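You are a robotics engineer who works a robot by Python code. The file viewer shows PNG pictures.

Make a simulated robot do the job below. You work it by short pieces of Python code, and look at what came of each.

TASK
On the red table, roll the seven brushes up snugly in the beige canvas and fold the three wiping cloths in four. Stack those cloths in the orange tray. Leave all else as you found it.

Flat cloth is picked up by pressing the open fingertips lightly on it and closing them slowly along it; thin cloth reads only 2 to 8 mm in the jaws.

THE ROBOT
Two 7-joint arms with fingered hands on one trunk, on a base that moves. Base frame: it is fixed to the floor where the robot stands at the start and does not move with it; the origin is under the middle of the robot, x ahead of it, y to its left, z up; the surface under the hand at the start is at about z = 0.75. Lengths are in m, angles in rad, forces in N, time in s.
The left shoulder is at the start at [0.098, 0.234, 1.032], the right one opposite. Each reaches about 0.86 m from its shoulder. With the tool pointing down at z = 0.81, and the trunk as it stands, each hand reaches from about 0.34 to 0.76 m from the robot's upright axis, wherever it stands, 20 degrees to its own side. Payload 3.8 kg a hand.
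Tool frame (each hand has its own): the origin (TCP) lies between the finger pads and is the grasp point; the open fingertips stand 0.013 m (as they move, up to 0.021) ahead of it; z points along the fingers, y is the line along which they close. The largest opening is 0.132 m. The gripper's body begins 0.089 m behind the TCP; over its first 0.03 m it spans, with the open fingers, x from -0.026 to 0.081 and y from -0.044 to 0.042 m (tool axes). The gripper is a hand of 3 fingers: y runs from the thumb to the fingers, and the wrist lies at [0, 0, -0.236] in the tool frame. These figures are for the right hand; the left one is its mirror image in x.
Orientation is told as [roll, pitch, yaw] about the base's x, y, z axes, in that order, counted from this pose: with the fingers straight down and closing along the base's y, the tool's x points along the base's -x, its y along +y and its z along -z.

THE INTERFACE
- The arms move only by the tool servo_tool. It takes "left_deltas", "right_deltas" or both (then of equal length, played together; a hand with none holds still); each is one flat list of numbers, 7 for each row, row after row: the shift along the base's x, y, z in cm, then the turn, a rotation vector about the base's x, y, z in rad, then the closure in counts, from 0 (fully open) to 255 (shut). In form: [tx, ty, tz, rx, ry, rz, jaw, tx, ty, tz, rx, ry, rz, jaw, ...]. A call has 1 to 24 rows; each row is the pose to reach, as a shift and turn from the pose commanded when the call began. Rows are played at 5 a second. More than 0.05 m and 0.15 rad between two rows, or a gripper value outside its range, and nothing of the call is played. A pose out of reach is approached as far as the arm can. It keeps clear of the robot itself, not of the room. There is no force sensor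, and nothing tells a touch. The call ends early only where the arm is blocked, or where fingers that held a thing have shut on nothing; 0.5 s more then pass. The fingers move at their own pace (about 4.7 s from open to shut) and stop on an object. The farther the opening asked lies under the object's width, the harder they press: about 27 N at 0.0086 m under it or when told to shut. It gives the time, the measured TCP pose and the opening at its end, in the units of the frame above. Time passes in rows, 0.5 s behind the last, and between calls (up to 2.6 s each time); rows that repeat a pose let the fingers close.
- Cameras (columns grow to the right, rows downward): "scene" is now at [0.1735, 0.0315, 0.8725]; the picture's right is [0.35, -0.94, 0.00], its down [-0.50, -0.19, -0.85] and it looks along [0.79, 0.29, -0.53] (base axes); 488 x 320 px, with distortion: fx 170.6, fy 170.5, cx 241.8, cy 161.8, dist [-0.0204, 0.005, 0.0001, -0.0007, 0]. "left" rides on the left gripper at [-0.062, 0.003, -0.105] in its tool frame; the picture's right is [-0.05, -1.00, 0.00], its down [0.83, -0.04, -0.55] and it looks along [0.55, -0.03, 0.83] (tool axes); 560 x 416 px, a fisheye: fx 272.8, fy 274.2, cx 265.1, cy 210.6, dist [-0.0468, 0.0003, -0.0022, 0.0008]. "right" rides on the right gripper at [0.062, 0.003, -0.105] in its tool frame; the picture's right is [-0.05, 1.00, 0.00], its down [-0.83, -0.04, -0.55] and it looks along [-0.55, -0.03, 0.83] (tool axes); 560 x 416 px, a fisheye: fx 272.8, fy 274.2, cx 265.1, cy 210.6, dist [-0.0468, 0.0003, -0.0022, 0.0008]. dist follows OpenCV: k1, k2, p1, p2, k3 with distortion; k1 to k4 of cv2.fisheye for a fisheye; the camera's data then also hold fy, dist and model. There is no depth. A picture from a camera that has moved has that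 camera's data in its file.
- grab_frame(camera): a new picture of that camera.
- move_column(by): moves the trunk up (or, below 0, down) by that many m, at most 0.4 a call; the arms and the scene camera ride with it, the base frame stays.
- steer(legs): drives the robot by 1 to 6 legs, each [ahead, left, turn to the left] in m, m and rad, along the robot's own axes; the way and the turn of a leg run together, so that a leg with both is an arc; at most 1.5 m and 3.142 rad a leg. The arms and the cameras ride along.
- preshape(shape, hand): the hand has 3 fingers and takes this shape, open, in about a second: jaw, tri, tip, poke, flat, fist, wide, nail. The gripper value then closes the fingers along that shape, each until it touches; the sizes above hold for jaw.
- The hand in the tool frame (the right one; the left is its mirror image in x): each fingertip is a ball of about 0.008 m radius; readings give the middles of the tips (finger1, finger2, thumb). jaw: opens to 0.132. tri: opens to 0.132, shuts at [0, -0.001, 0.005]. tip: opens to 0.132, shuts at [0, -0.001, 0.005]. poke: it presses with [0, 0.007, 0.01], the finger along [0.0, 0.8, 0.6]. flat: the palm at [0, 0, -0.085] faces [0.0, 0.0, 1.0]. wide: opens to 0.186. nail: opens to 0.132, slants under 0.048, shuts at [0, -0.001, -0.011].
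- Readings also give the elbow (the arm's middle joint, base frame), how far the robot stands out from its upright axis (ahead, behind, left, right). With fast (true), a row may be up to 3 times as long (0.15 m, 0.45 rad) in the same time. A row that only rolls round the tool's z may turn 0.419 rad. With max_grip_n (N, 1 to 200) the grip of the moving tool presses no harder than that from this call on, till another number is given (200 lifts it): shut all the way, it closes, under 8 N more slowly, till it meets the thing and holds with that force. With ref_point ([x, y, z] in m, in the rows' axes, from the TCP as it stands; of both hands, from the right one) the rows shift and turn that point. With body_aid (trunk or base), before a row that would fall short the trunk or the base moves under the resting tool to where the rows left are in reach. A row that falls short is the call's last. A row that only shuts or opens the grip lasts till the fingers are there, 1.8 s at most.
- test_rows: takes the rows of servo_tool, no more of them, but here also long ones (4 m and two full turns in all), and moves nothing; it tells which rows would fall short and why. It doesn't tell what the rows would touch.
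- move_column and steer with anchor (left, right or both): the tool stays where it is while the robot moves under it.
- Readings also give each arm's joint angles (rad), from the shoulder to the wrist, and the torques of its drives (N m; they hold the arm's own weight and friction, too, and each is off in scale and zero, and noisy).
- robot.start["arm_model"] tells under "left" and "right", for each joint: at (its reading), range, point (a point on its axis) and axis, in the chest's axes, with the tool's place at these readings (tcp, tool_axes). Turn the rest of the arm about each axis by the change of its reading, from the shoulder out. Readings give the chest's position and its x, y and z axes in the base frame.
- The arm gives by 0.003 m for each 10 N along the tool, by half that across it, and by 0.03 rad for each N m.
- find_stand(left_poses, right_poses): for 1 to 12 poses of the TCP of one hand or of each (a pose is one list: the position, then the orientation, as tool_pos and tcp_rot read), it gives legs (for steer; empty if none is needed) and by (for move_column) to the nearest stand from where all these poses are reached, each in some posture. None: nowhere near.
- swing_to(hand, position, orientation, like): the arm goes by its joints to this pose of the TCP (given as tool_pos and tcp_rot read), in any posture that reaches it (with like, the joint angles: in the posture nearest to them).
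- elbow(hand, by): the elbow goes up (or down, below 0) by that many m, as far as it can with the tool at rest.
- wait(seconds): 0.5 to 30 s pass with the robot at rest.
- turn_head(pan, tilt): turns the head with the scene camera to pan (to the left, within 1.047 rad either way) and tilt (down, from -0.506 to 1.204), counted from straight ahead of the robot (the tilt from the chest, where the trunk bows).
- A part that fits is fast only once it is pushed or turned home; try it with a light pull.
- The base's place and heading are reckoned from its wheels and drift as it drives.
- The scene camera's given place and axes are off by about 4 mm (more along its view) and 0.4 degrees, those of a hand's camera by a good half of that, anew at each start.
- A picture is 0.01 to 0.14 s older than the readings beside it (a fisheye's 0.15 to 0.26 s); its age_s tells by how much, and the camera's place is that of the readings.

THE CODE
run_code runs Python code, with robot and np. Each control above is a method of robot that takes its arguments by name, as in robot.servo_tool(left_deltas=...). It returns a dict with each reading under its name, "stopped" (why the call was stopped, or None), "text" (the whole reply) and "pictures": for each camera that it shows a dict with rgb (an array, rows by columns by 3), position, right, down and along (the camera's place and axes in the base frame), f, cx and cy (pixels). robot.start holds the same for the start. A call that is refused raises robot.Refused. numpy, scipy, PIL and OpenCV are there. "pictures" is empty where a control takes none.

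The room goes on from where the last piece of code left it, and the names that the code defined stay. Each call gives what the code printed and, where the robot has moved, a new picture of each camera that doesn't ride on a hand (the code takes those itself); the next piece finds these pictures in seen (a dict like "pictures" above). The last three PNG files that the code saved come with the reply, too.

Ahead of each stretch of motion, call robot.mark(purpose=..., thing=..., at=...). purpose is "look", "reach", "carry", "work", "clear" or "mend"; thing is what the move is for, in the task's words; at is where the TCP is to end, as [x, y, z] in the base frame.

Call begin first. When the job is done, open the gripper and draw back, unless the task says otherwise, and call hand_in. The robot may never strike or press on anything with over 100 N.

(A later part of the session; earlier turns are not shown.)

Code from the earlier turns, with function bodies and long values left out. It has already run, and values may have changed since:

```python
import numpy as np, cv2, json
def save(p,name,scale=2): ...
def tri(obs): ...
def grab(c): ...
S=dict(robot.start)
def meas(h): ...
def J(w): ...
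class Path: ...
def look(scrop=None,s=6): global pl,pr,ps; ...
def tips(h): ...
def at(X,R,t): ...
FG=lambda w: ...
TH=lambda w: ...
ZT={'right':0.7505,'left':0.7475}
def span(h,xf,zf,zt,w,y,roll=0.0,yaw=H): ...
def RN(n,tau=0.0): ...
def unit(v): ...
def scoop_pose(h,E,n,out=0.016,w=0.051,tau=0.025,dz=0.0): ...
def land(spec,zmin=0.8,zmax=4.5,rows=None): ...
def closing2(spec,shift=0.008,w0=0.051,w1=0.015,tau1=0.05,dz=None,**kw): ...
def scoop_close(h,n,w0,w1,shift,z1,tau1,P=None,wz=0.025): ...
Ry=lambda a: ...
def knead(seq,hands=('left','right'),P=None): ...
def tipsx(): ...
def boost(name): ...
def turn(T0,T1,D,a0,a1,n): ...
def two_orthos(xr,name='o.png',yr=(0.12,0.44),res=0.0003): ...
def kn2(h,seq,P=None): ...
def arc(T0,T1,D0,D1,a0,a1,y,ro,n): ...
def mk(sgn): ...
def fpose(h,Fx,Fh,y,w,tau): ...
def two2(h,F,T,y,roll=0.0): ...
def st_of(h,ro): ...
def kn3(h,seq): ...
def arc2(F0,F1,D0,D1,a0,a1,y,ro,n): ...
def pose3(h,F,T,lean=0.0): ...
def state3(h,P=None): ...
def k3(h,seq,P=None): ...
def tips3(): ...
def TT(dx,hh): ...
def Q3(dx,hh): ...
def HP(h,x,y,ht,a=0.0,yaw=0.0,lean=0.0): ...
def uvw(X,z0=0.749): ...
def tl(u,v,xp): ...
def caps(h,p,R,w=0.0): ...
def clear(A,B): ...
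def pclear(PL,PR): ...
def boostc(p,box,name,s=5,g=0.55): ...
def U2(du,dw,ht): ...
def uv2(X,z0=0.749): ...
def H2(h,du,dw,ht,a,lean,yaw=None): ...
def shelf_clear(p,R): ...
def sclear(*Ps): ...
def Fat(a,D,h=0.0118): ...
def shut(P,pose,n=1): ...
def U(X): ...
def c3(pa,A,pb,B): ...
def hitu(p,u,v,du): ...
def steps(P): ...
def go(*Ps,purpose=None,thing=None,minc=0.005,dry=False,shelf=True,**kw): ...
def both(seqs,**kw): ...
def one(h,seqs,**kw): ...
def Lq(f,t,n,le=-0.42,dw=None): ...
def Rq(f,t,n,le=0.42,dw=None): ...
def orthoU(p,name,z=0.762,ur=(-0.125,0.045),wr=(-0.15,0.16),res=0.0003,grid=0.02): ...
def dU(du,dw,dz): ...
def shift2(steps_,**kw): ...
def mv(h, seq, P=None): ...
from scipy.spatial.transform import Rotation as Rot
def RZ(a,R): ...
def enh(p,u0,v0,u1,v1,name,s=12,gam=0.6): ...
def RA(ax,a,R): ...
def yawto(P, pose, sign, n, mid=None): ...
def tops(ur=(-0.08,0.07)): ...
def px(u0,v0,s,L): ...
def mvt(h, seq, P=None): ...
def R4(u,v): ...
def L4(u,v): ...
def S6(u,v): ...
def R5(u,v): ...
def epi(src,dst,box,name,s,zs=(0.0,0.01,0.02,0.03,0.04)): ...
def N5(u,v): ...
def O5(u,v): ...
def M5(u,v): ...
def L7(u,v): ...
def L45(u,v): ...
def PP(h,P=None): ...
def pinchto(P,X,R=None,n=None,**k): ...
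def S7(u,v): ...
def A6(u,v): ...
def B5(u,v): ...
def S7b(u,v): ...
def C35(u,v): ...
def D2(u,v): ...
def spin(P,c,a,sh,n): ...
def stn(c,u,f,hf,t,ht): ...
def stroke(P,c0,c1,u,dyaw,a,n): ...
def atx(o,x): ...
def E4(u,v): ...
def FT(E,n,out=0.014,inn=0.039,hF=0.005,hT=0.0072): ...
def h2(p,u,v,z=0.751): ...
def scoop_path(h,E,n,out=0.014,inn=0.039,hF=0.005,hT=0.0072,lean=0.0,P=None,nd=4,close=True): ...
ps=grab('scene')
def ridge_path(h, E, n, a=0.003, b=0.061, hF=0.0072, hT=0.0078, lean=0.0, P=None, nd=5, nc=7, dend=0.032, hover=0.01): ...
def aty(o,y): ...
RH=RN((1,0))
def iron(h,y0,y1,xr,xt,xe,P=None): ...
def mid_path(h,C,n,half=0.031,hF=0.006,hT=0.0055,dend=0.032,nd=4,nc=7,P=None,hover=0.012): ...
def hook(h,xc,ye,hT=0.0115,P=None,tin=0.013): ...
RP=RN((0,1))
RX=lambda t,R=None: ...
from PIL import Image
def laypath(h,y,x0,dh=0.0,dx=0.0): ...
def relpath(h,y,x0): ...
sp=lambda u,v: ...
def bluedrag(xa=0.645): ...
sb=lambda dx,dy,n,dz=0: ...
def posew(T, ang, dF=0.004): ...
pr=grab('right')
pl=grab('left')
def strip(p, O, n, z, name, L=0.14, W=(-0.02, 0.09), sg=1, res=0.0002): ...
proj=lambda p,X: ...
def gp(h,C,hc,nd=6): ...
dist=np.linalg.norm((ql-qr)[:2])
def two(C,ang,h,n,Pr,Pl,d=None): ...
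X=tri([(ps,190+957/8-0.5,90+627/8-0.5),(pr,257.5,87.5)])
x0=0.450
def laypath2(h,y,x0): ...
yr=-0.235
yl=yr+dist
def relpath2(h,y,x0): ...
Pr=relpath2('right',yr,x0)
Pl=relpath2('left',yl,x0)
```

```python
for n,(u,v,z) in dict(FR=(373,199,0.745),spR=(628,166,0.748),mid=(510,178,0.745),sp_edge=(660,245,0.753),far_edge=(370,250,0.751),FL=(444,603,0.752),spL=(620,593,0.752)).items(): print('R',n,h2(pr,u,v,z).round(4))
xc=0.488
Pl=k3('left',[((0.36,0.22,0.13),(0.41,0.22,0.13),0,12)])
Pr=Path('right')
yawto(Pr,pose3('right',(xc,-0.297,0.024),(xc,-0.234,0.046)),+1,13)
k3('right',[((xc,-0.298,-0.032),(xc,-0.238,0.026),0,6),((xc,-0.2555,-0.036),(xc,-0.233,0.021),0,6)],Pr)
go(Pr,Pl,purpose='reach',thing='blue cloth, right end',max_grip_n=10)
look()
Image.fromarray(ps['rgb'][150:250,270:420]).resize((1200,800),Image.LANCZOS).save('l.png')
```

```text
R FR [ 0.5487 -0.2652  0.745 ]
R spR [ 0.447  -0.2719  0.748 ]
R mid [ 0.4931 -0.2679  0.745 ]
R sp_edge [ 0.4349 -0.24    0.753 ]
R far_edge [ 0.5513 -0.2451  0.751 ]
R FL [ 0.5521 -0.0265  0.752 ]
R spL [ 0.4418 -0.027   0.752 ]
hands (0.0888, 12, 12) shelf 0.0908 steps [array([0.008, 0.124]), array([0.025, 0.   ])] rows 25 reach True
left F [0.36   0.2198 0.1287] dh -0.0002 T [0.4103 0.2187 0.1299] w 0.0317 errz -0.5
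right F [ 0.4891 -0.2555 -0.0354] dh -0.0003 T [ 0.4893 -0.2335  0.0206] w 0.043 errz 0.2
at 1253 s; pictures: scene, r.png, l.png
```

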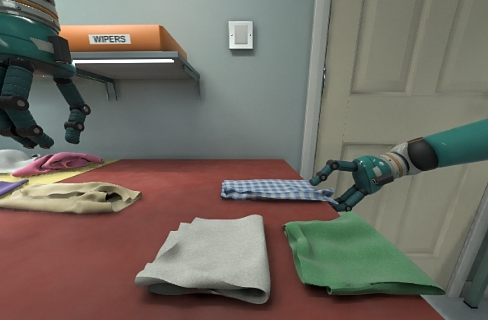

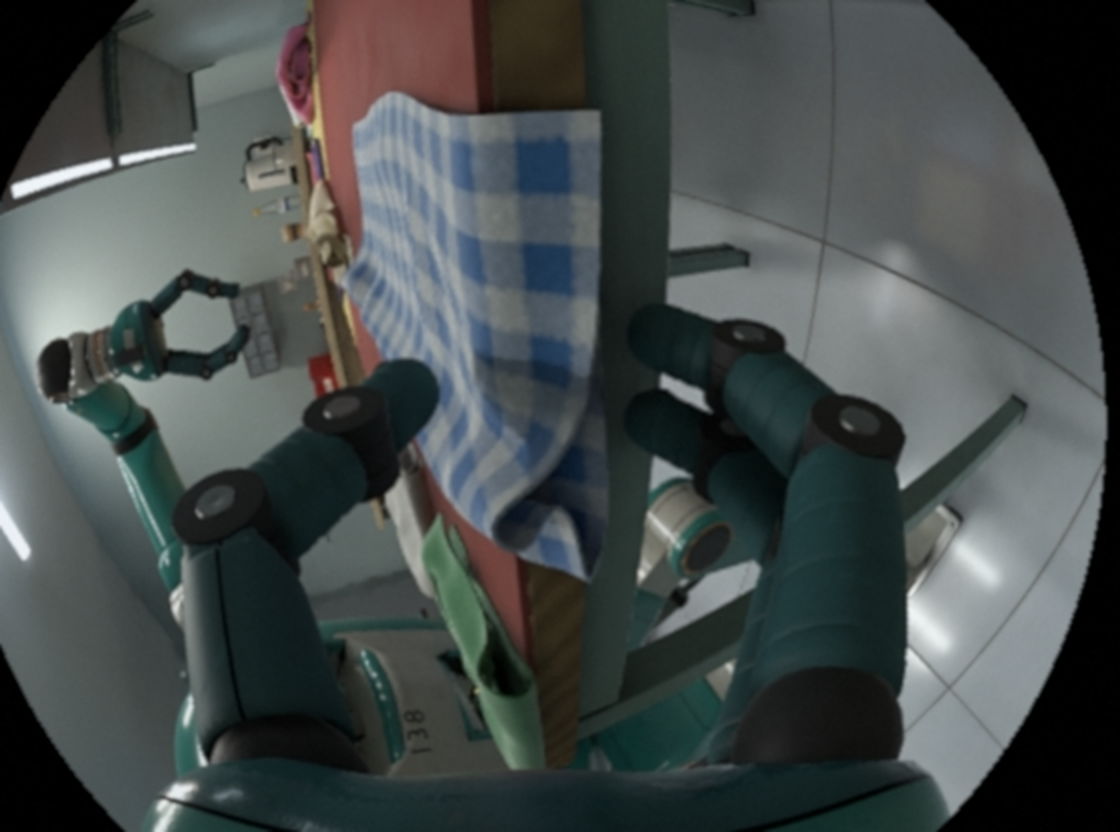

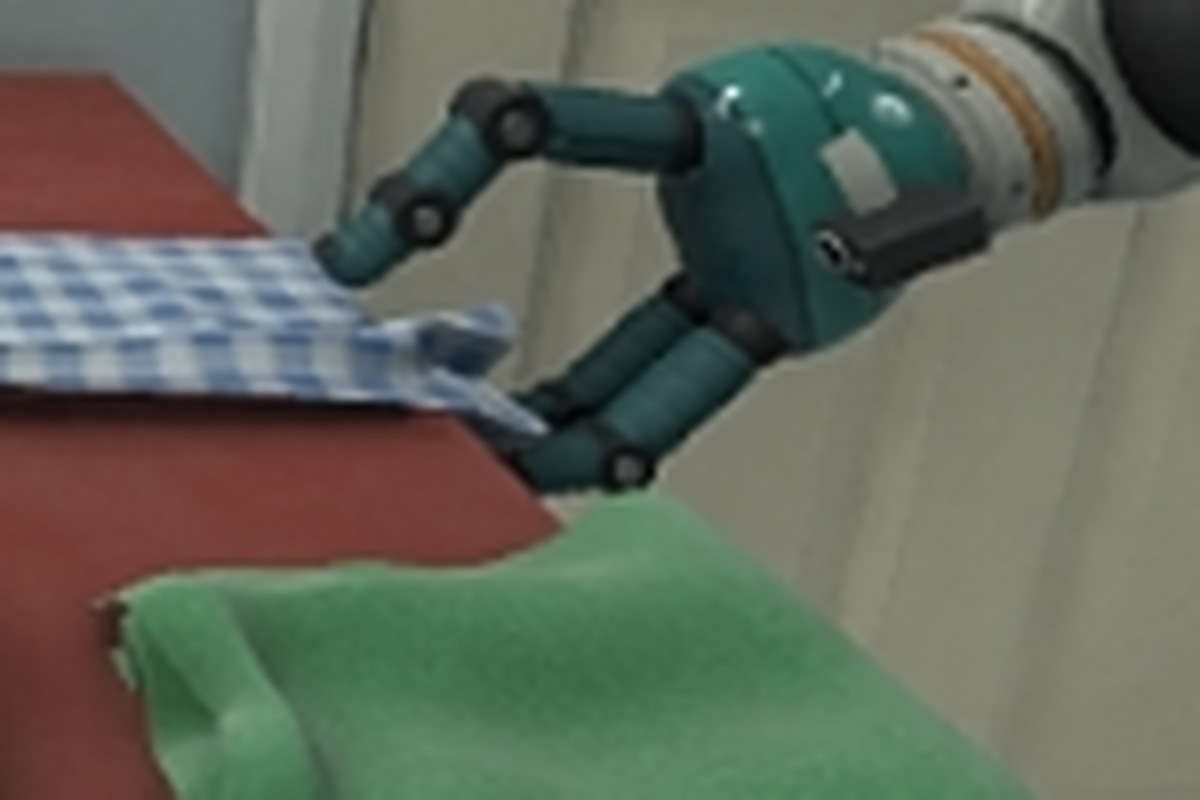

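```python
Pr=k3('right',[((xc,-0.2535,-0.030),(xc,-0.232,0.020),0,2),((xc,-0.2535,-0.012),(xc,-0.228,0.020),0,4),((xc,-0.2545,-0.002),(xc,-0.227,0.018),0,3),((xc,-0.2545,0.003),(xc,-0.233,0.019),0,2)]); Pr.hold(3,255)
go(Pr,purpose='reach',thing='blue cloth, right end',max_grip_n=10)
Pr=pinchto(Path('right'),(xc+0.001,-0.234,0.036),RX(-0.45),n=5)
go(Pr,purpose='work',thing='fold blue cloth')
look()
Image.fromarray(ps['rgb'][140:240,210:360]).resize((1200,800),Image.LANCZOS).save('l.png')
```

```text
hands (0.4295, 12, 8) shelf 0.4001 steps [array([0.003, 0.103])] rows 14 reach True
left F [0.3602 0.2196 0.1286] dh -0.0002 T [0.4105 0.2185 0.1298] w 0.0317 errz -0.6
right F [ 0.4884 -0.248   0.007 ] dh -0.0012 T [ 0.4889 -0.2382  0.0156] w 0.0 errz 0.0
hands (0.4119, 12, 8) shelf 0.3652 steps [array([0.005, 0.027])] rows 5 reach True
left F [0.3602 0.2196 0.1285] dh -0.0002 T [0.4105 0.2185 0.1297] w 0.0317 errz -0.7
right F [ 0.49   -0.239   0.0323] dh -0.0013 T [ 0.4905 -0.2282  0.0395] w 0.0 errz -0.1
at 1259 s; pictures: scene, r.png, l.png
```

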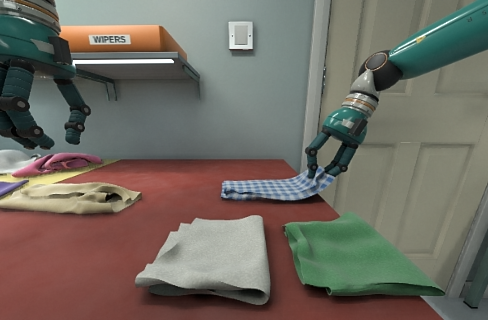

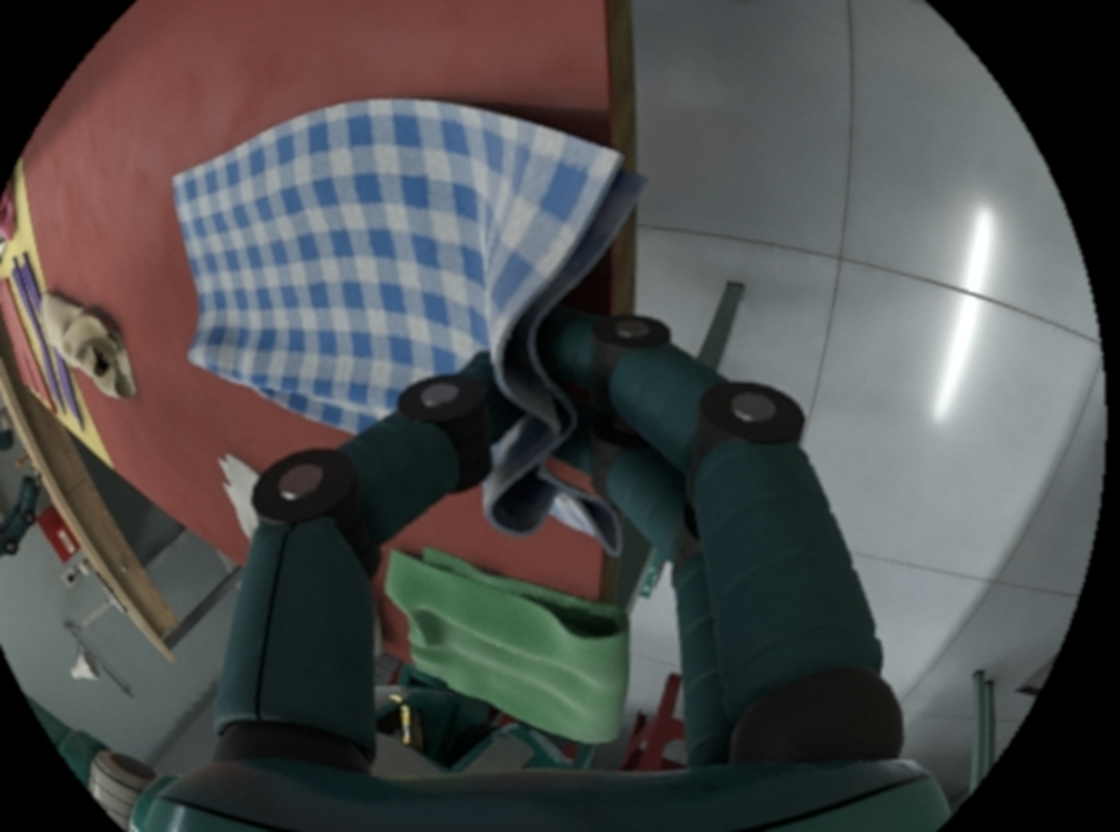

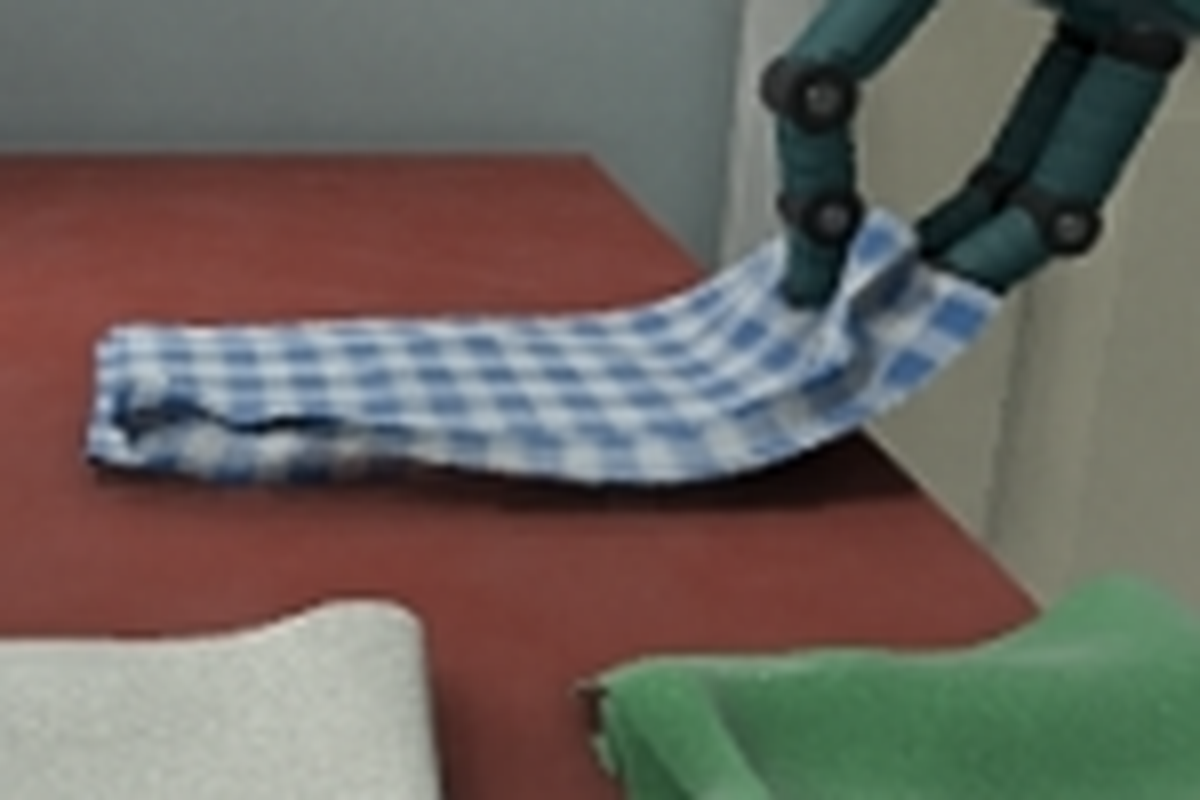

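```python
Pr=Path('right')
pinchto(Pr,(xc+0.001,-0.203,0.074),RX(-0.15),n=5)
pinchto(Pr,(xc+0.002,-0.152,0.092),RX(0.15),n=5)
pinchto(Pr,(xc+0.003,-0.106,0.078),RX(0.40),n=5)
pinchto(Pr,(xc+0.003,-0.078,0.052),RX(0.58),n=4)
pinchto(Pr,(xc+0.003,-0.064,0.036),RX(0.68),n=3)
go(Pr,purpose='work',thing='fold blue cloth')
look()
Image.fromarray(ps['rgb'][140:240,190:340]).resize((1200,800),Image.LANCZOS).save('l.png')
```

```text
hands (0.0881, 12, 10) shelf 0.063 steps [array([0.011, 0.06 ])] rows 22 reach True
left F [0.3602 0.2196 0.1286] dh -0.0001 T [0.4105 0.2184 0.1298] w 0.0317 errz -0.6
right F [ 0.4922 -0.0688  0.0378] dh -0.0021 T [ 0.4921 -0.0582  0.0316] w 0.0 errz -0.4
at 1264 s; pictures: scene, r.png, l.png
```

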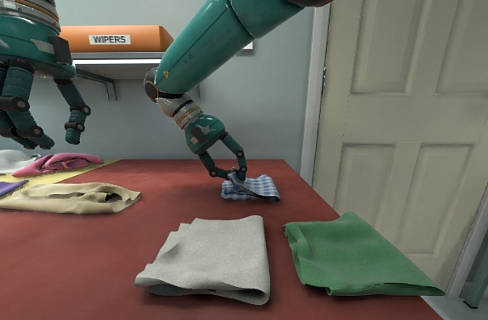

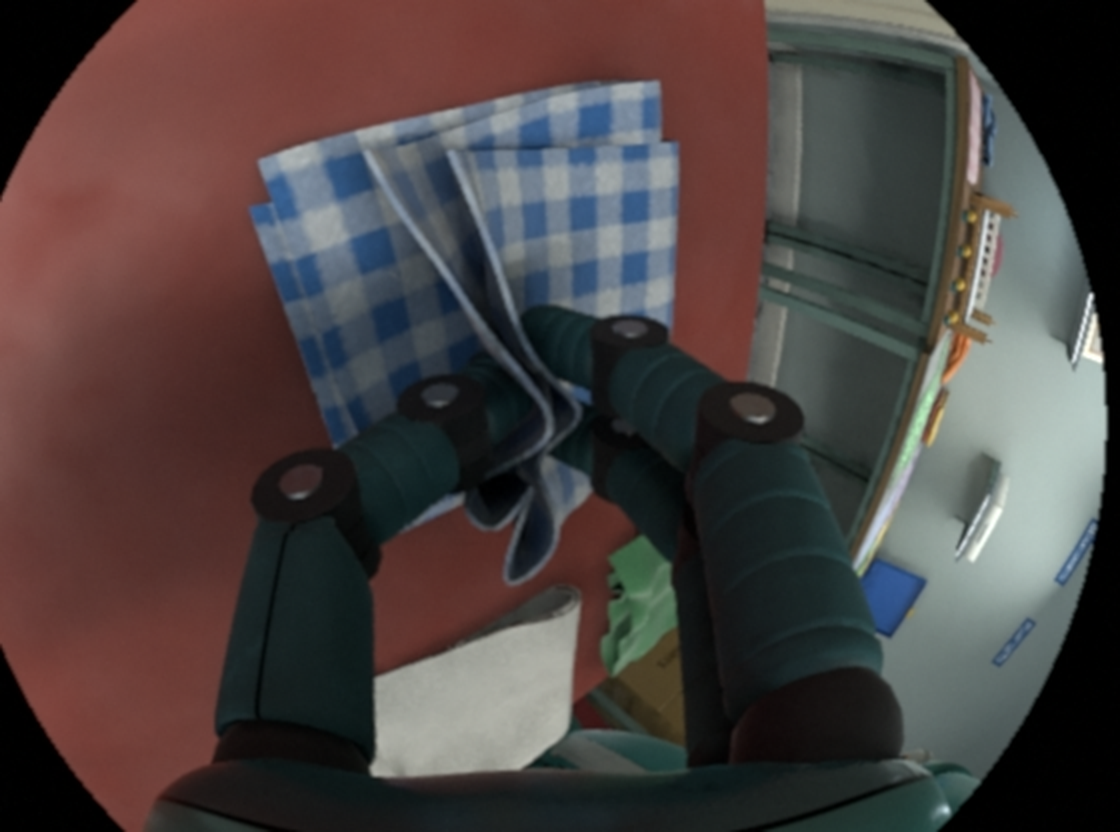

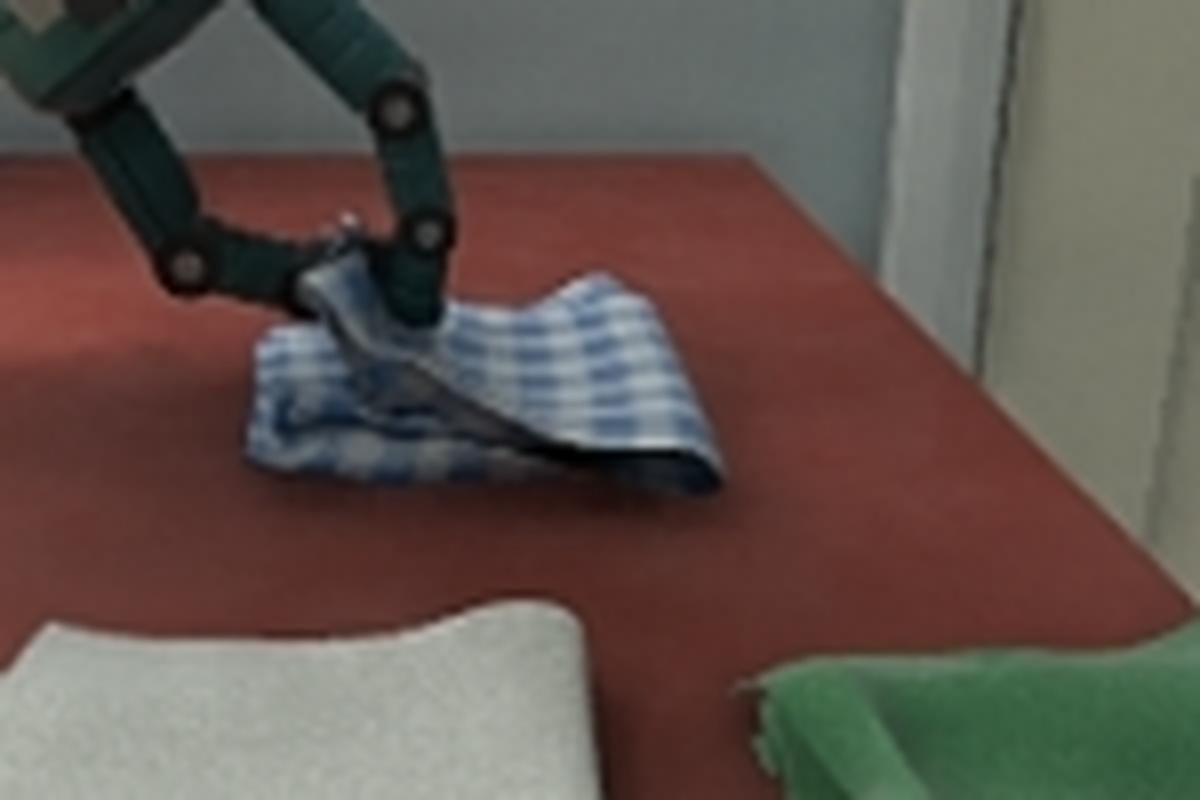

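```python
for n,(u,v,z) in dict(botFL=(250,208,0.751),topFL=(258,160,0.752),side=(333,445,0.751),foldF=(678,143,0.757),foldF2=(660,82,0.757),foldM=(672,320,0.757),foldN=(592,490,0.757)).items(): print('R',n,h2(pr,u,v,z).round(4))
print('L fold', h2(grab('left'),560,680,0.755))
```

```text
R botFL [ 0.5406 -0.0196  0.751 ]
R topFL [ 0.551  -0.0231  0.752 ]
R side [ 0.4741 -0.0255  0.751 ]
R foldF [ 0.5393 -0.1605  0.757 ]
R foldF2 [ 0.5618 -0.1509  0.757 ]
R foldM [ 0.4699 -0.16    0.757 ]
R foldN [ 0.4097 -0.1162  0.757 ]
L fold [ 0.4241 -0.1352  0.755 ]
at 1264 s; pictures: none, as the robot has not moved
```

```python
xf=xc+0.005; yf=-0.046; y=yf
Pr=Path('right'); pinchto(Pr,(xf,yf,0.025),RX(0.75),n=5)
ok=go(Pr,purpose='work',thing='fold blue cloth')
if ok:
    p1=grab('right'); save(p1,'l.png')
    Pr=k3('right',[((xf,y-0.022,0.042),(xf,y+0.008,0.0205),0,4),((xf,y+0.002,0.036),(xf,y+0.043,0.022),0,5),((xf,y+0.035,0.022),(xf,y+0.082,0.024),0,6),((xf,y+0.03,0.06),(xf,y+0.085,0.06),0,3),((xf,y-0.070,0.075),(xf,y-0.010,0.075),0,6)])
    go(Pr,purpose='clear',thing='blue cloth')
pr=grab('right'); ps=grab('scene'); save(pr,'r.png')
Image.fromarray(ps['rgb'][140:240,190:340]).resize((1200,800),Image.LANCZOS).save('a.png')
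```

```text
hands (0.0745, 8, 10) shelf 0.078 steps [array([0.004, 0.014])] rows 5 reach True
left F [0.3604 0.2196 0.1285] dh -0.0002 T [0.4106 0.2184 0.1297] w 0.0317 errz -0.7
right F [ 0.4932 -0.0514  0.0277] dh -0.0023 T [ 0.4931 -0.0413  0.0208] w 0.0 errz 0.2
hands (0.0788, 12, 10) shelf 0.0591 steps [array([0.016, 0.067])] rows 24 reach True
left F [0.3601 0.2196 0.1287] dh -0.0002 T [0.4104 0.2184 0.1299] w 0.0317 errz -0.5
right F [ 0.4944 -0.1155  0.0757] dh 0.0016 T [ 0.4937 -0.0569  0.0754] w 0.0414 errz 0.5
at 1271 s; pictures: scene, l.png, r.png, a.png
```

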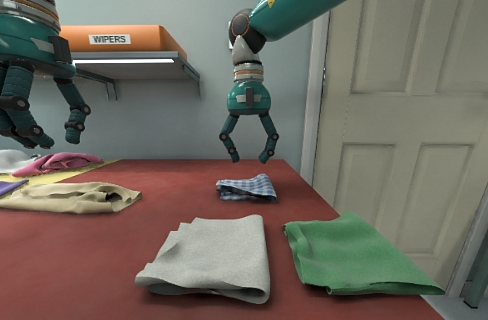

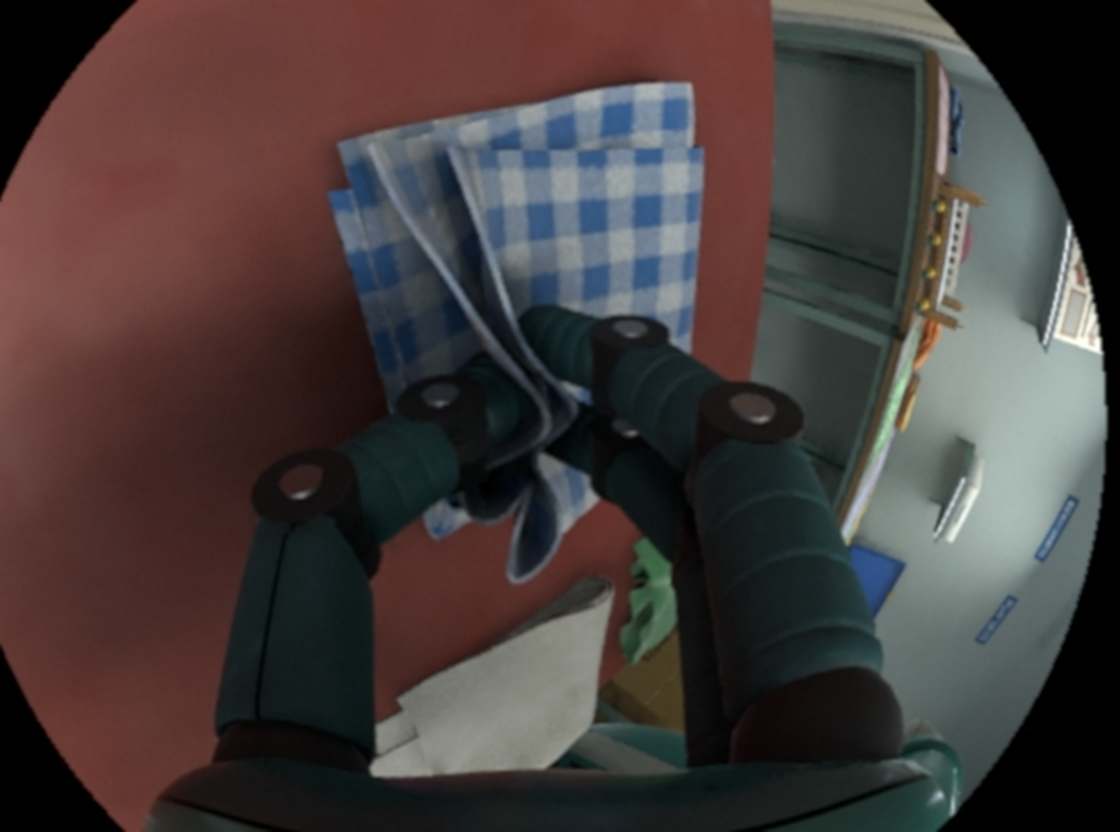

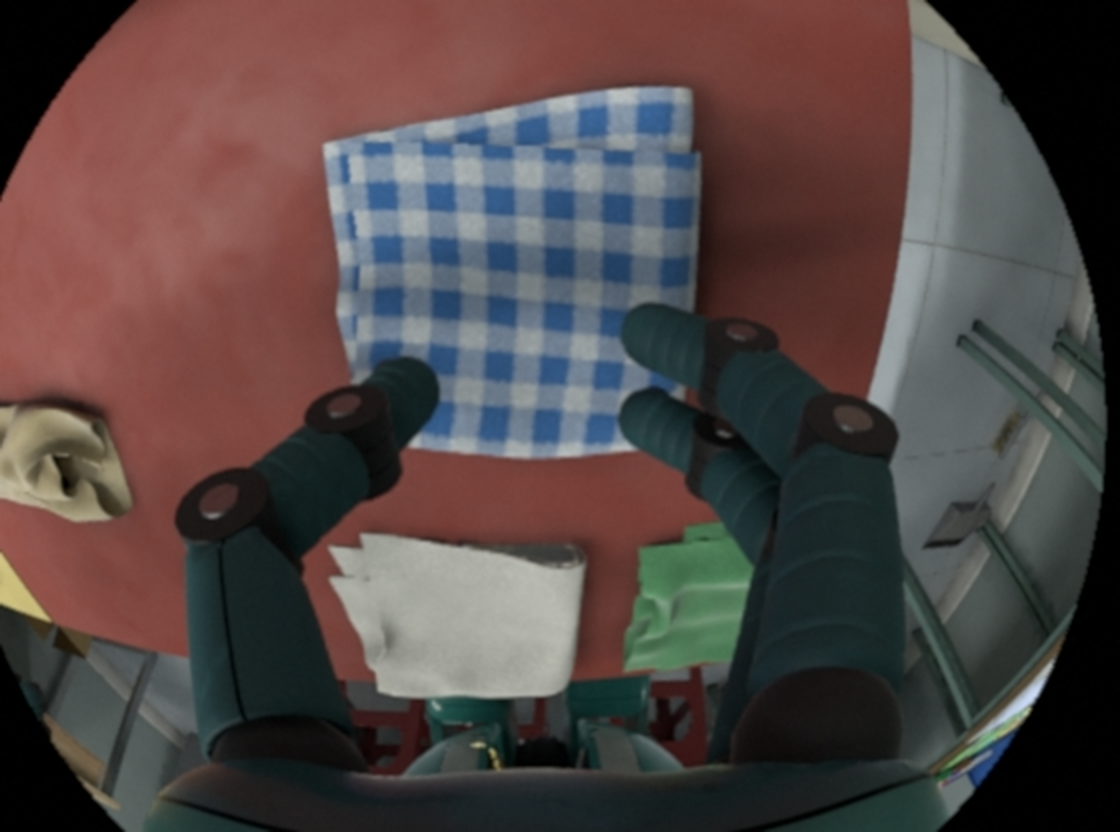

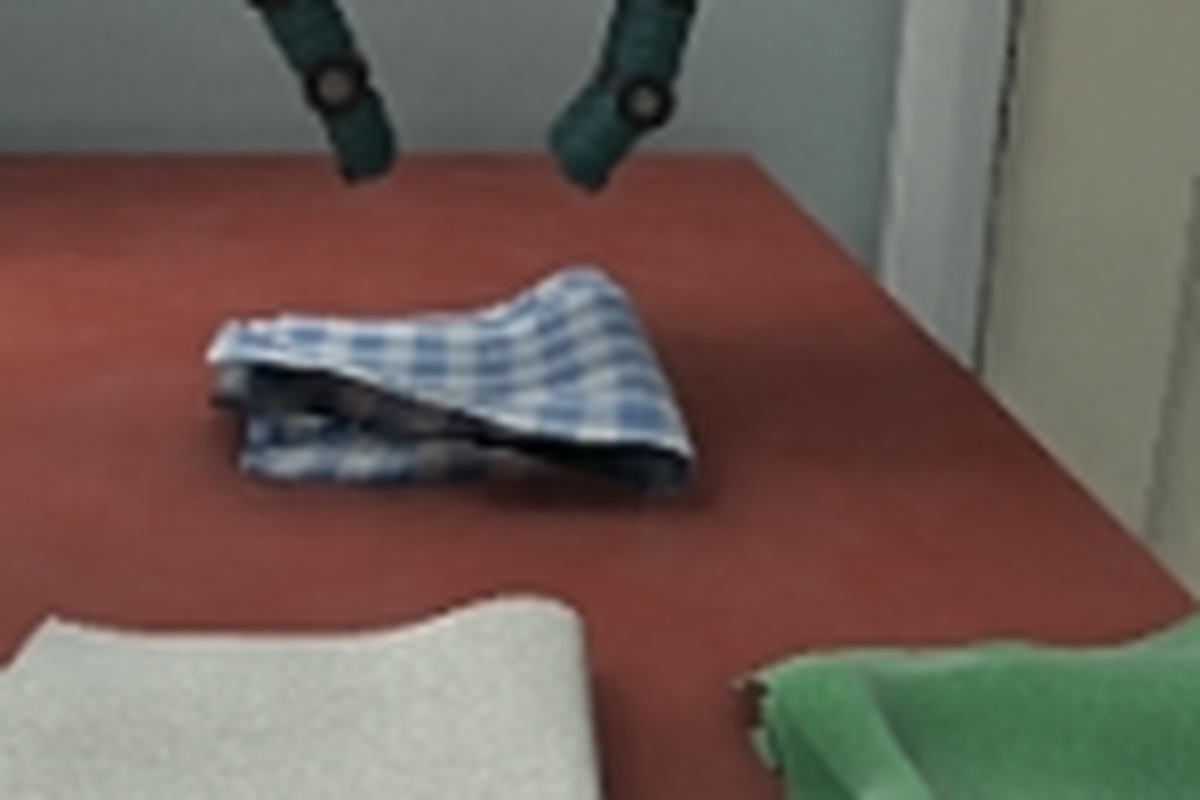

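```python
print([ (k,S[k]) for k in S if any(t in k for t in ('stand','out','ahead','column','trunk'))])
print([k for k in S if k not in ('pictures','text')])
def rpy(R):
    R00=np.diag([-1.0,1,-1]); return Rot.from_matrix(R@R00.T).as_euler('xyz')
print(rpy(meas('right')[1]),S['right_tcp_rot'] if 'right_tcp_rot' in S else None)
def RL(t,lean): return RX(t,RA([0,1,0],-lean,RP))
for lean in (0.5,0.65,0.8):
    print(lean,'z',RL(0,lean)[:,2].round(2))
    poses=[((0.495,-0.254,0.758),-0.95),((0.305,-0.254,0.758),-0.95),((0.705,0.33,1.27),0),((0.705,0.35,1.19),0),((0.705,0.235,1.09),-0.45)]
    for sel in (poses,poses[2:]):
        r=robot.find_stand(right_poses=[[*p,*rpy(RL(t,lean))] for p,t in sel]); print('  ',r['text'][:300])
```

```text
[('trunk travel left (down, up)', [-0.335, 0.147]), ('stands out', [0.64, 0.28, 0.57, 0.33]), ("right joints allow a turn about the tool's z of", [3.84, -2.618]), ("left joints allow a turn about the tool's z of", [3.84, -2.094])]
['stopped', 'time', 'left_tool_pos', 'left_tcp_rot', 'left_width', 'left_shape', 'left_fingertips', 'left_joint angles', 'left_joint torques', 'left_elbow', 'right_tool_pos', 'right_tcp_rot', 'right_width', 'right_shape', 'right_fingertips', 'right_joint angles', 'right_joint torques', 'right_elbow', 'trunk travel left (down, up)', 'robot x, y, heading', 'stands out', 'chest position', 'chest axes', 'head pan, tilt', 'arm_model', "right joints allow a turn about the tool's z of", "left joints allow a turn about the tool's z of", 'stopped in row 4 (right hand)', 'stopped in row 13 (right hand)', 'stopped in row 6 (right hand)', 'stopped in row 5 (right hand)', 'cut short']
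[ 2.600e-02  2.000e-03 -3.138e+00] [0.026, 0.002, -3.138]
0.5 z [ 0.48  0.   -0.88]
   legs: [[0.15, 0.15, 0.0], [0.0, 0.0, 1.047]]
by: 0.1
   legs: [[0.15, 0.15, 0.0], [0.0, 0.0, 1.047]]
by: 0.1
0.65 z [ 0.61  0.   -0.8 ]
   legs: [[0.15, 0.15, 0.0], [0.0, 0.0, 1.047]]
by: 0.0
   legs: [[0.15, 0.15, 0.0], [0.0, 0.0, 1.047]]
by: 0.1
0.8 z [ 0.72  0.   -0.7 ]
   legs: [[0.15, 0.15, 0.0], [0.0, 0.0, 1.047]]
by: 0.0
   legs: [[0.075, 0.15, 0.0], [0.0, 0.0, 1.047]]
by: 0.1
at 1271 s; pictures: scene
```

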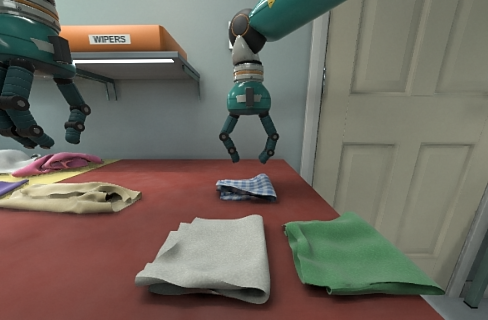

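```python
from scipy.optimize import least_squares
AM=robot.start['arm_model']['right']; print({k:(np.round(v,3).tolist() if k!='slides' else v) for k,v in AM.items()})
print(S['chest position'],S['chest axes'],S['robot x, y, heading'])
def fkc(q,M=AM):
    R=np.eye(3); t=np.zeros(3); pts=[]
    for i in range(7):
        a=np.array(M['axis'][i]); p=np.array(M['point'][i]); pts.append(R@p+t)
        Ri=Rot.from_rotvec(a*(q[i]-M['at'][i])).as_matrix()
        t=t+R@(p-Ri@p); R=R@Ri
    return R@np.array(M['tcp'])+t, R@np.array(M['tool_axes']).T, pts
cp=np.array(S['chest position']); ca=np.array(S['chest axes']).T
p,R,pts=fkc(S['right_joint angles']); print(cp+ca@p, meas('right')[0]); print((ca@R).round(2)); print(meas('right')[1].round(2)); print([(cp+ca@x).round(3) for x in pts])
```

```text
{'at': [2.27, 0.934, -1.36, 1.407, -1.322, 1.696, 2.565], 'range': [[-1.152, 2.967], [-0.401, 2.566], [-2.566, 2.566], [0.035, 2.513], [-2.862, 2.862], [-2.007, 2.007], [-3.002, 3.002]], 'point': [[0.02, -0.174, 0.0], [0.036, -0.233, 0.032], [0.095, -0.273, 0.097], [0.244, -0.339, 0.256], [0.299, -0.276, 0.311], [0.38, -0.108, 0.388], [0.408, -0.108, 0.341]], 'axis': [[0.0, -0.955, 0.296], [0.644, -0.226, -0.731], [0.617, -0.412, 0.671], [-0.724, 0.037, 0.688], [0.405, 0.831, 0.381], [-0.72, 0.547, -0.428], [0.509, -0.004, -0.861]], 'slides': [False, False, False, False, False, False, False], 'tcp': [0.501, -0.109, 0.185], 'tool_axes': [[-0.861, 0.002, -0.509], [0.003, 1.0, -0.002], [0.509, -0.004, -0.861]]}
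[-0.0084, -0.0659, 1.0339] [[0.8636, -0.0015, -0.5042], [0.0018, 1.0, 0.0001], [0.5042, -0.0009, 0.8636]] [-0.0584, -0.0661, -0.004]
[ 0.49360213 -0.0865207   0.83033557] [ 0.4936 -0.0863  0.8308]
[[ 1.    0.    0.  ]
 [ 0.   -1.   -0.03]
 [ 0.    0.03 -1.  ]]
[[ 1.    0.    0.  ]
 [ 0.   -1.   -0.03]
 [ 0.    0.03 -1.  ]]
[array([ 0.009, -0.24 ,  1.024]), array([ 0.037, -0.298,  1.047]), array([ 0.126, -0.314,  1.082]), array([ 0.342, -0.323,  1.153]), array([ 0.408, -0.251,  1.134]), array([ 0.493, -0.08 ,  1.067]), array([ 0.493, -0.082,  1.012])]
at 1271 s; pictures: none, as the robot has not moved
```

```python
xs=0.490
Pr=k3('right',[((xs,-0.118,0.024),(xs,-0.050,0.024),0,4),((xs,-0.118,0.0100),(xs,-0.050,0.0100),0,3)])
go(Pr,purpose='reach',thing='folded blue cloth')
Pr=k3('right',[((xs,-0.143,0.0100),(xs,-0.075,0.0100),0,4)])
go(Pr,purpose='carry',thing='folded blue cloth')
pr=grab('right'); ps=grab('scene'); save(pr,'r.png')
Image.fromarray(ps['rgb'][140:240,190:340]).resize((1200,800),Image.LANCZOS).save('a.png')
```

```text
hands (0.2267, 12, 10) shelf 0.1421 steps [array([0.013, 0.001])] rows 7 reach True
left F [0.36   0.2196 0.1287] dh -0.0002 T [0.4103 0.2185 0.1299] w 0.0317 errz -0.5
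right F [ 0.4905 -0.1174  0.0111] dh 0.0013 T [ 0.4905 -0.0505  0.0112] w 0.0491 errz 1.2
hands (0.2325, 12, 10) shelf 0.1532 steps [array([0.006, 0.   ])] rows 4 reach True
left F [0.36   0.2198 0.1286] dh -0.0002 T [0.4103 0.2186 0.1298] w 0.0317 errz -0.6
right F [ 0.491  -0.1426  0.0113] dh -0.0002 T [ 0.49   -0.0745  0.0106] w 0.0509 errz 0.8
at 1274 s; pictures: scene, r.png, a.png
```

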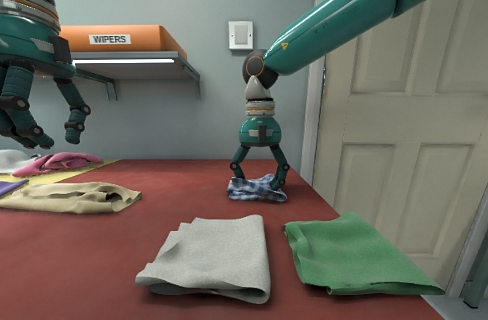

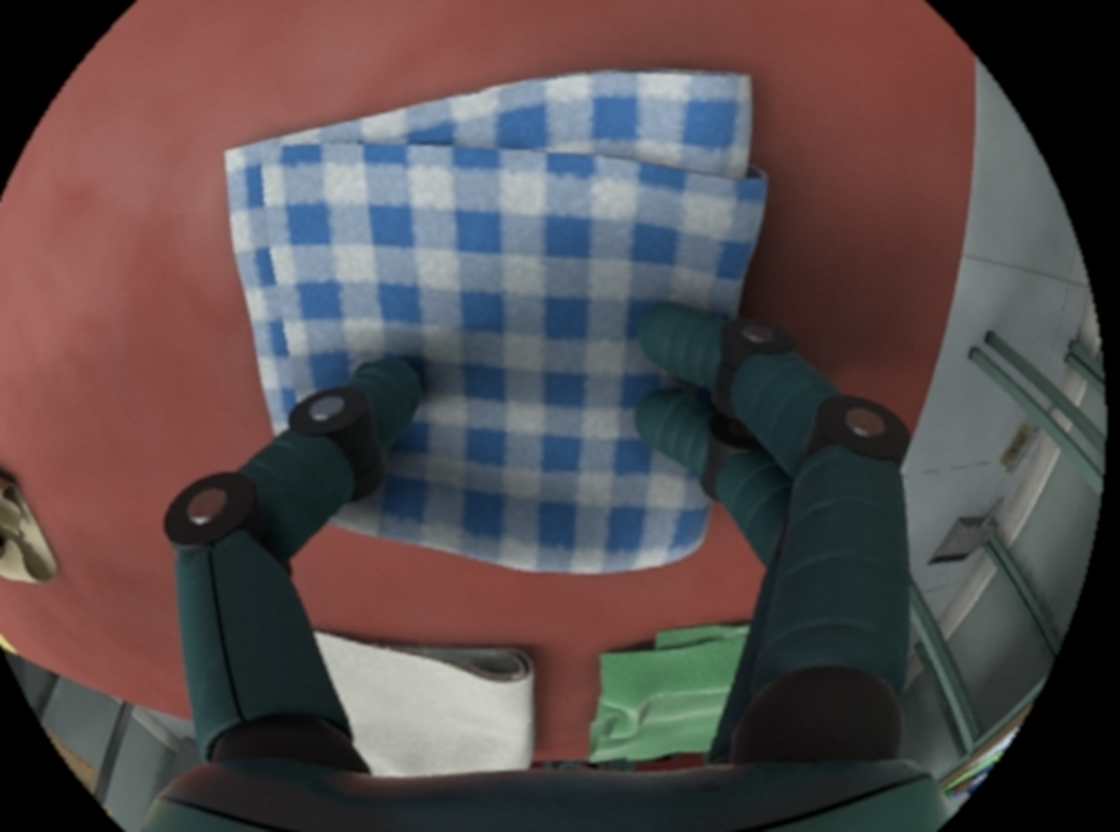

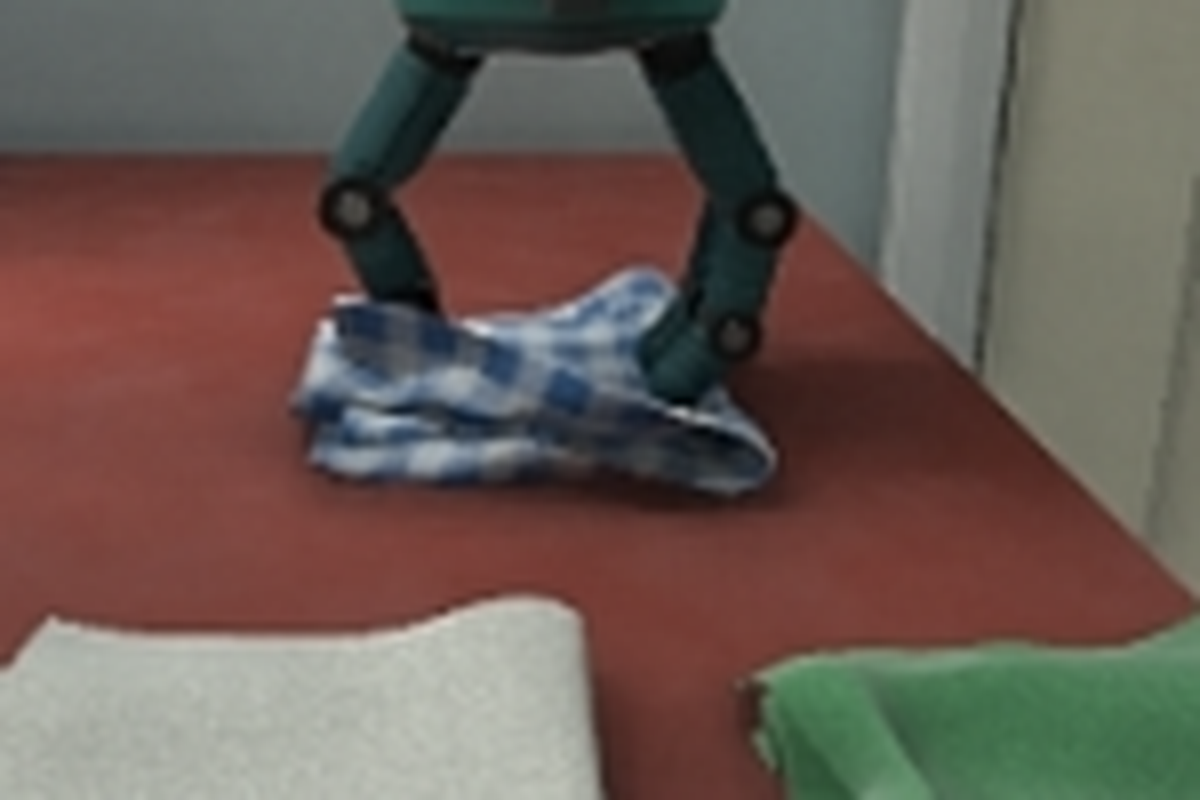

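```python
print('spine',h2(pr,742,305,0.757).round(4),h2(pr,766,178,0.757).round(4),h2(pr,709,520,0.757).round(4),'free',h2(pr,250,330,0.755).round(4),'far',h2(pr,620,70,0.765).round(4),h2(pr,226,150,0.755).round(4),'near',h2(pr,590,574,0.765).round(4))
Pr=k3('right',[((xs,-0.2375,0.0100),(xs,-0.1695,0.0100),0,10)])
go(Pr,purpose='carry',thing='folded blue cloth')
Pr=k3('right',[((xs,-0.2375,0.045),(xs,-0.1695,0.045),0,3),((xs,-0.285,0.05),(xs,-0.222,0.06),0,4)])
go(Pr,purpose='reach',thing='folded blue cloth, fold')
pr=grab('right'); ps=grab('scene'); save(pr,'r.png')
Image.fromarray(ps['rgb'][140:240,230:380]).resize((1200,800),Image.LANCZOS).save('a.png')
```

```text
spine [ 0.5064 -0.1622  0.757 ] [ 0.538  -0.1657  0.757 ] [ 0.436  -0.1635  0.757 ] free [ 0.5072 -0.0395  0.755 ] far [ 0.5599 -0.1307  0.765 ] [ 0.5541 -0.0433  0.755 ] near [ 0.4248 -0.1254  0.765 ]
hands (0.259, 12, 10) shelf 0.1776 steps [array([0.009, 0.   ])] rows 10 reach True
left F [0.36   0.2198 0.1286] dh -0.0002 T [0.4103 0.2187 0.1298] w 0.0317 errz -0.6
right F [ 0.4904 -0.2366  0.0112] dh -0.0003 T [ 0.4894 -0.1685  0.0105] w 0.0509 errz 0.7
hands (0.3406, 12, 10) shelf 0.252 steps [array([0.013, 0.041])] rows 7 reach True
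left F [0.36   0.2194 0.1288] dh -0.0002 T [0.4103 0.2182 0.13  ] w 0.0317 errz -0.4
right F [ 0.4911 -0.2847  0.0507] dh 0.0007 T [ 0.4908 -0.2225  0.0596] w 0.0466 errz 0.3
at 1278 s; pictures: scene, r.png, a.png
```

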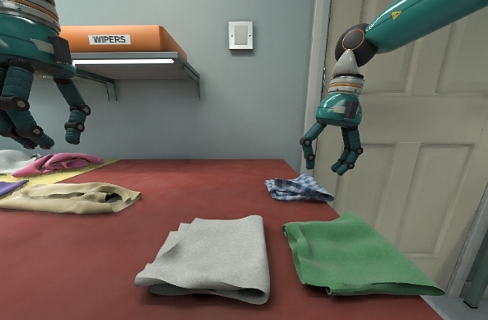

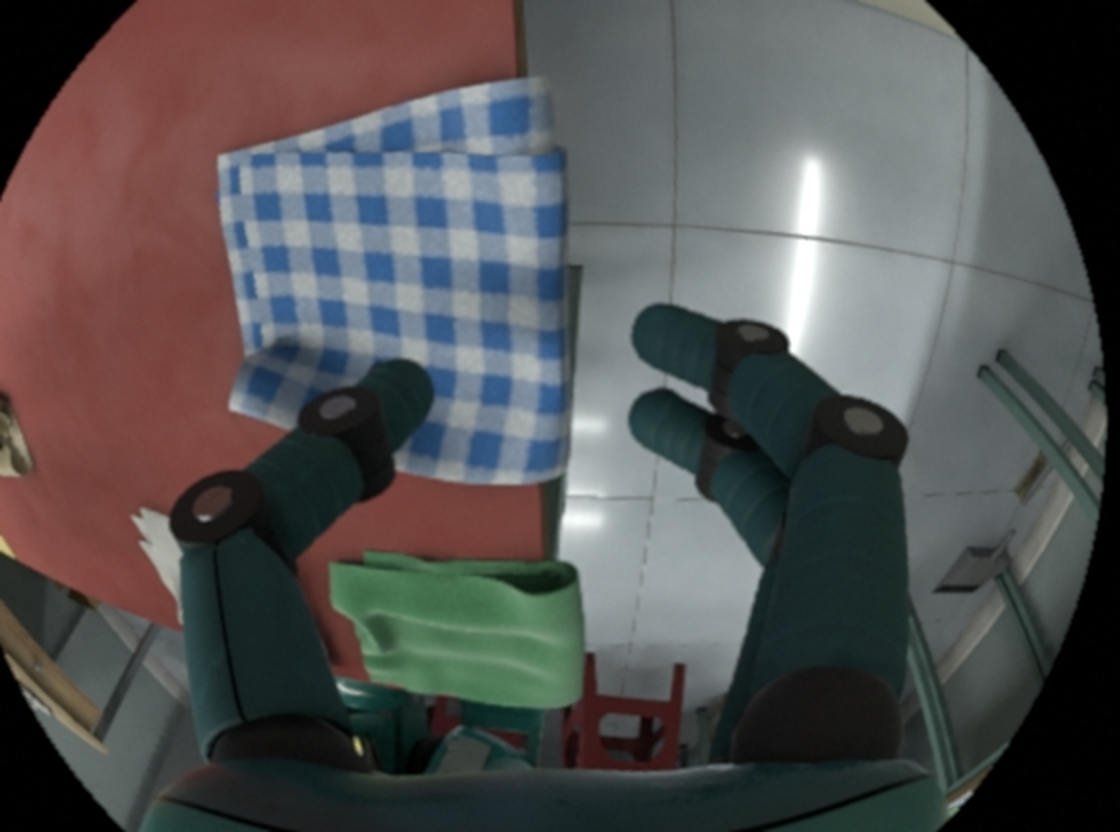

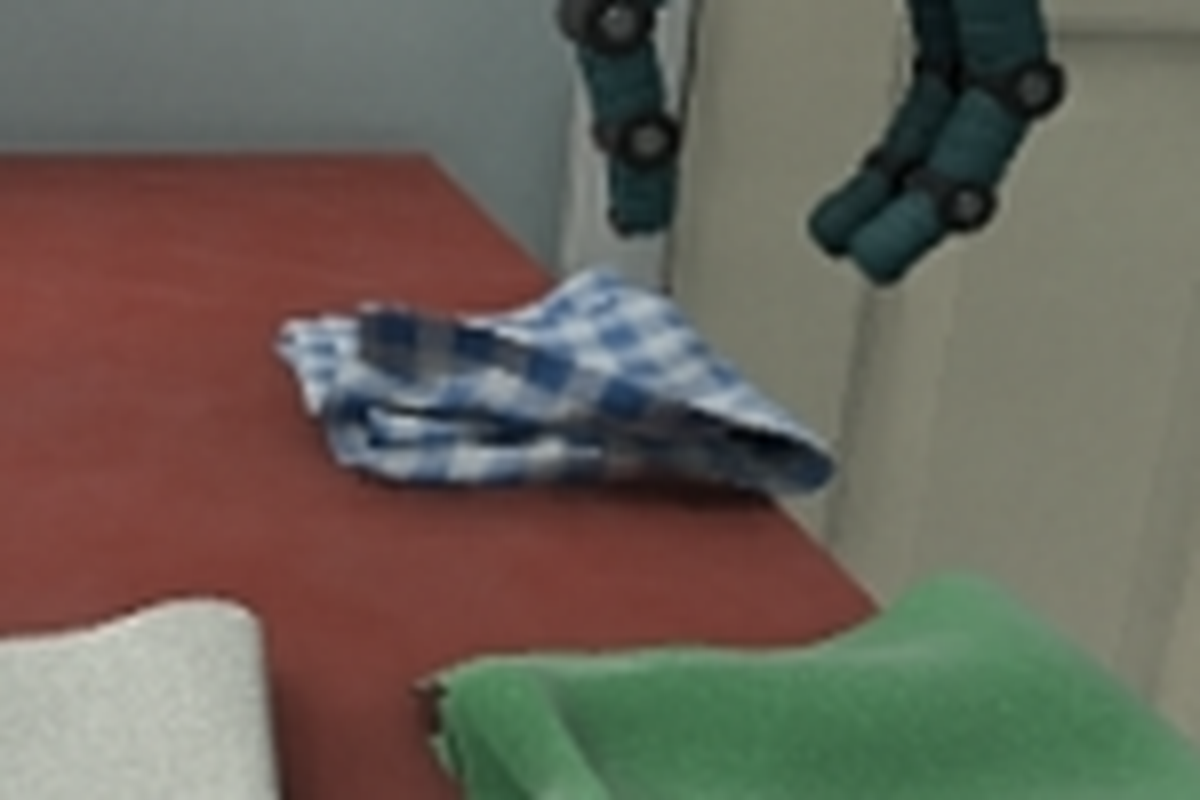

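```python
print('spine',h2(pr,568,300,0.757).round(4),'edge',h2(pr,517,40,0.751).round(4),'near',h2(pr,500,484,0.76).round(4),'far',h2(pr,520,78,0.765).round(4),'outer far',h2(pr,565,150,0.757).round(4))
def posem(M,t,lean,D,h='right'):
    w=max(D-0.017,0); R=RL(t,lean); m=(FG(w)+TH(w))/2
    return np.array(M,float)+[0,0,ZT[h]]-R@m,R,J(w)
xs=0.494
Pr=k3('right',[((xs,-0.285,0.002),(xs,-0.217,0.022),0,5),((xs,-0.278,-0.014),(xs,-0.217,0.0100),0,4),((xs,-0.281,-0.018),(xs,-0.234,0.0100),0,5)])
go(Pr,purpose='reach',thing='folded blue cloth, fold',max_grip_n=10)
pr=grab('right'); ps=grab('scene'); save(pr,'r.png')
Image.fromarray(ps['rgb'][140:240,230:380]).resize((1200,800),Image.LANCZOS).save('a.png')
```

```text
spine [ 0.4917 -0.2601  0.757 ] edge [ 0.5737 -0.2478  0.751 ] near [ 0.4191 -0.2334  0.76  ] far [ 0.5606 -0.2501  0.765 ] outer far [ 0.5386 -0.2606  0.757 ]
hands (0.4004, 12, 8) shelf 0.3389 steps [array([0.009, 0.036])] rows 14 reach True
left F [0.3601 0.2198 0.1285] dh -0.0002 T [0.4104 0.2186 0.1297] w 0.0317 errz -0.7
right F [ 0.4944 -0.2817 -0.0182] dh -0.0001 T [ 0.4947 -0.2345  0.01  ] w 0.0378 errz -0.1
at 1281 s; pictures: scene, r.png, a.png
```

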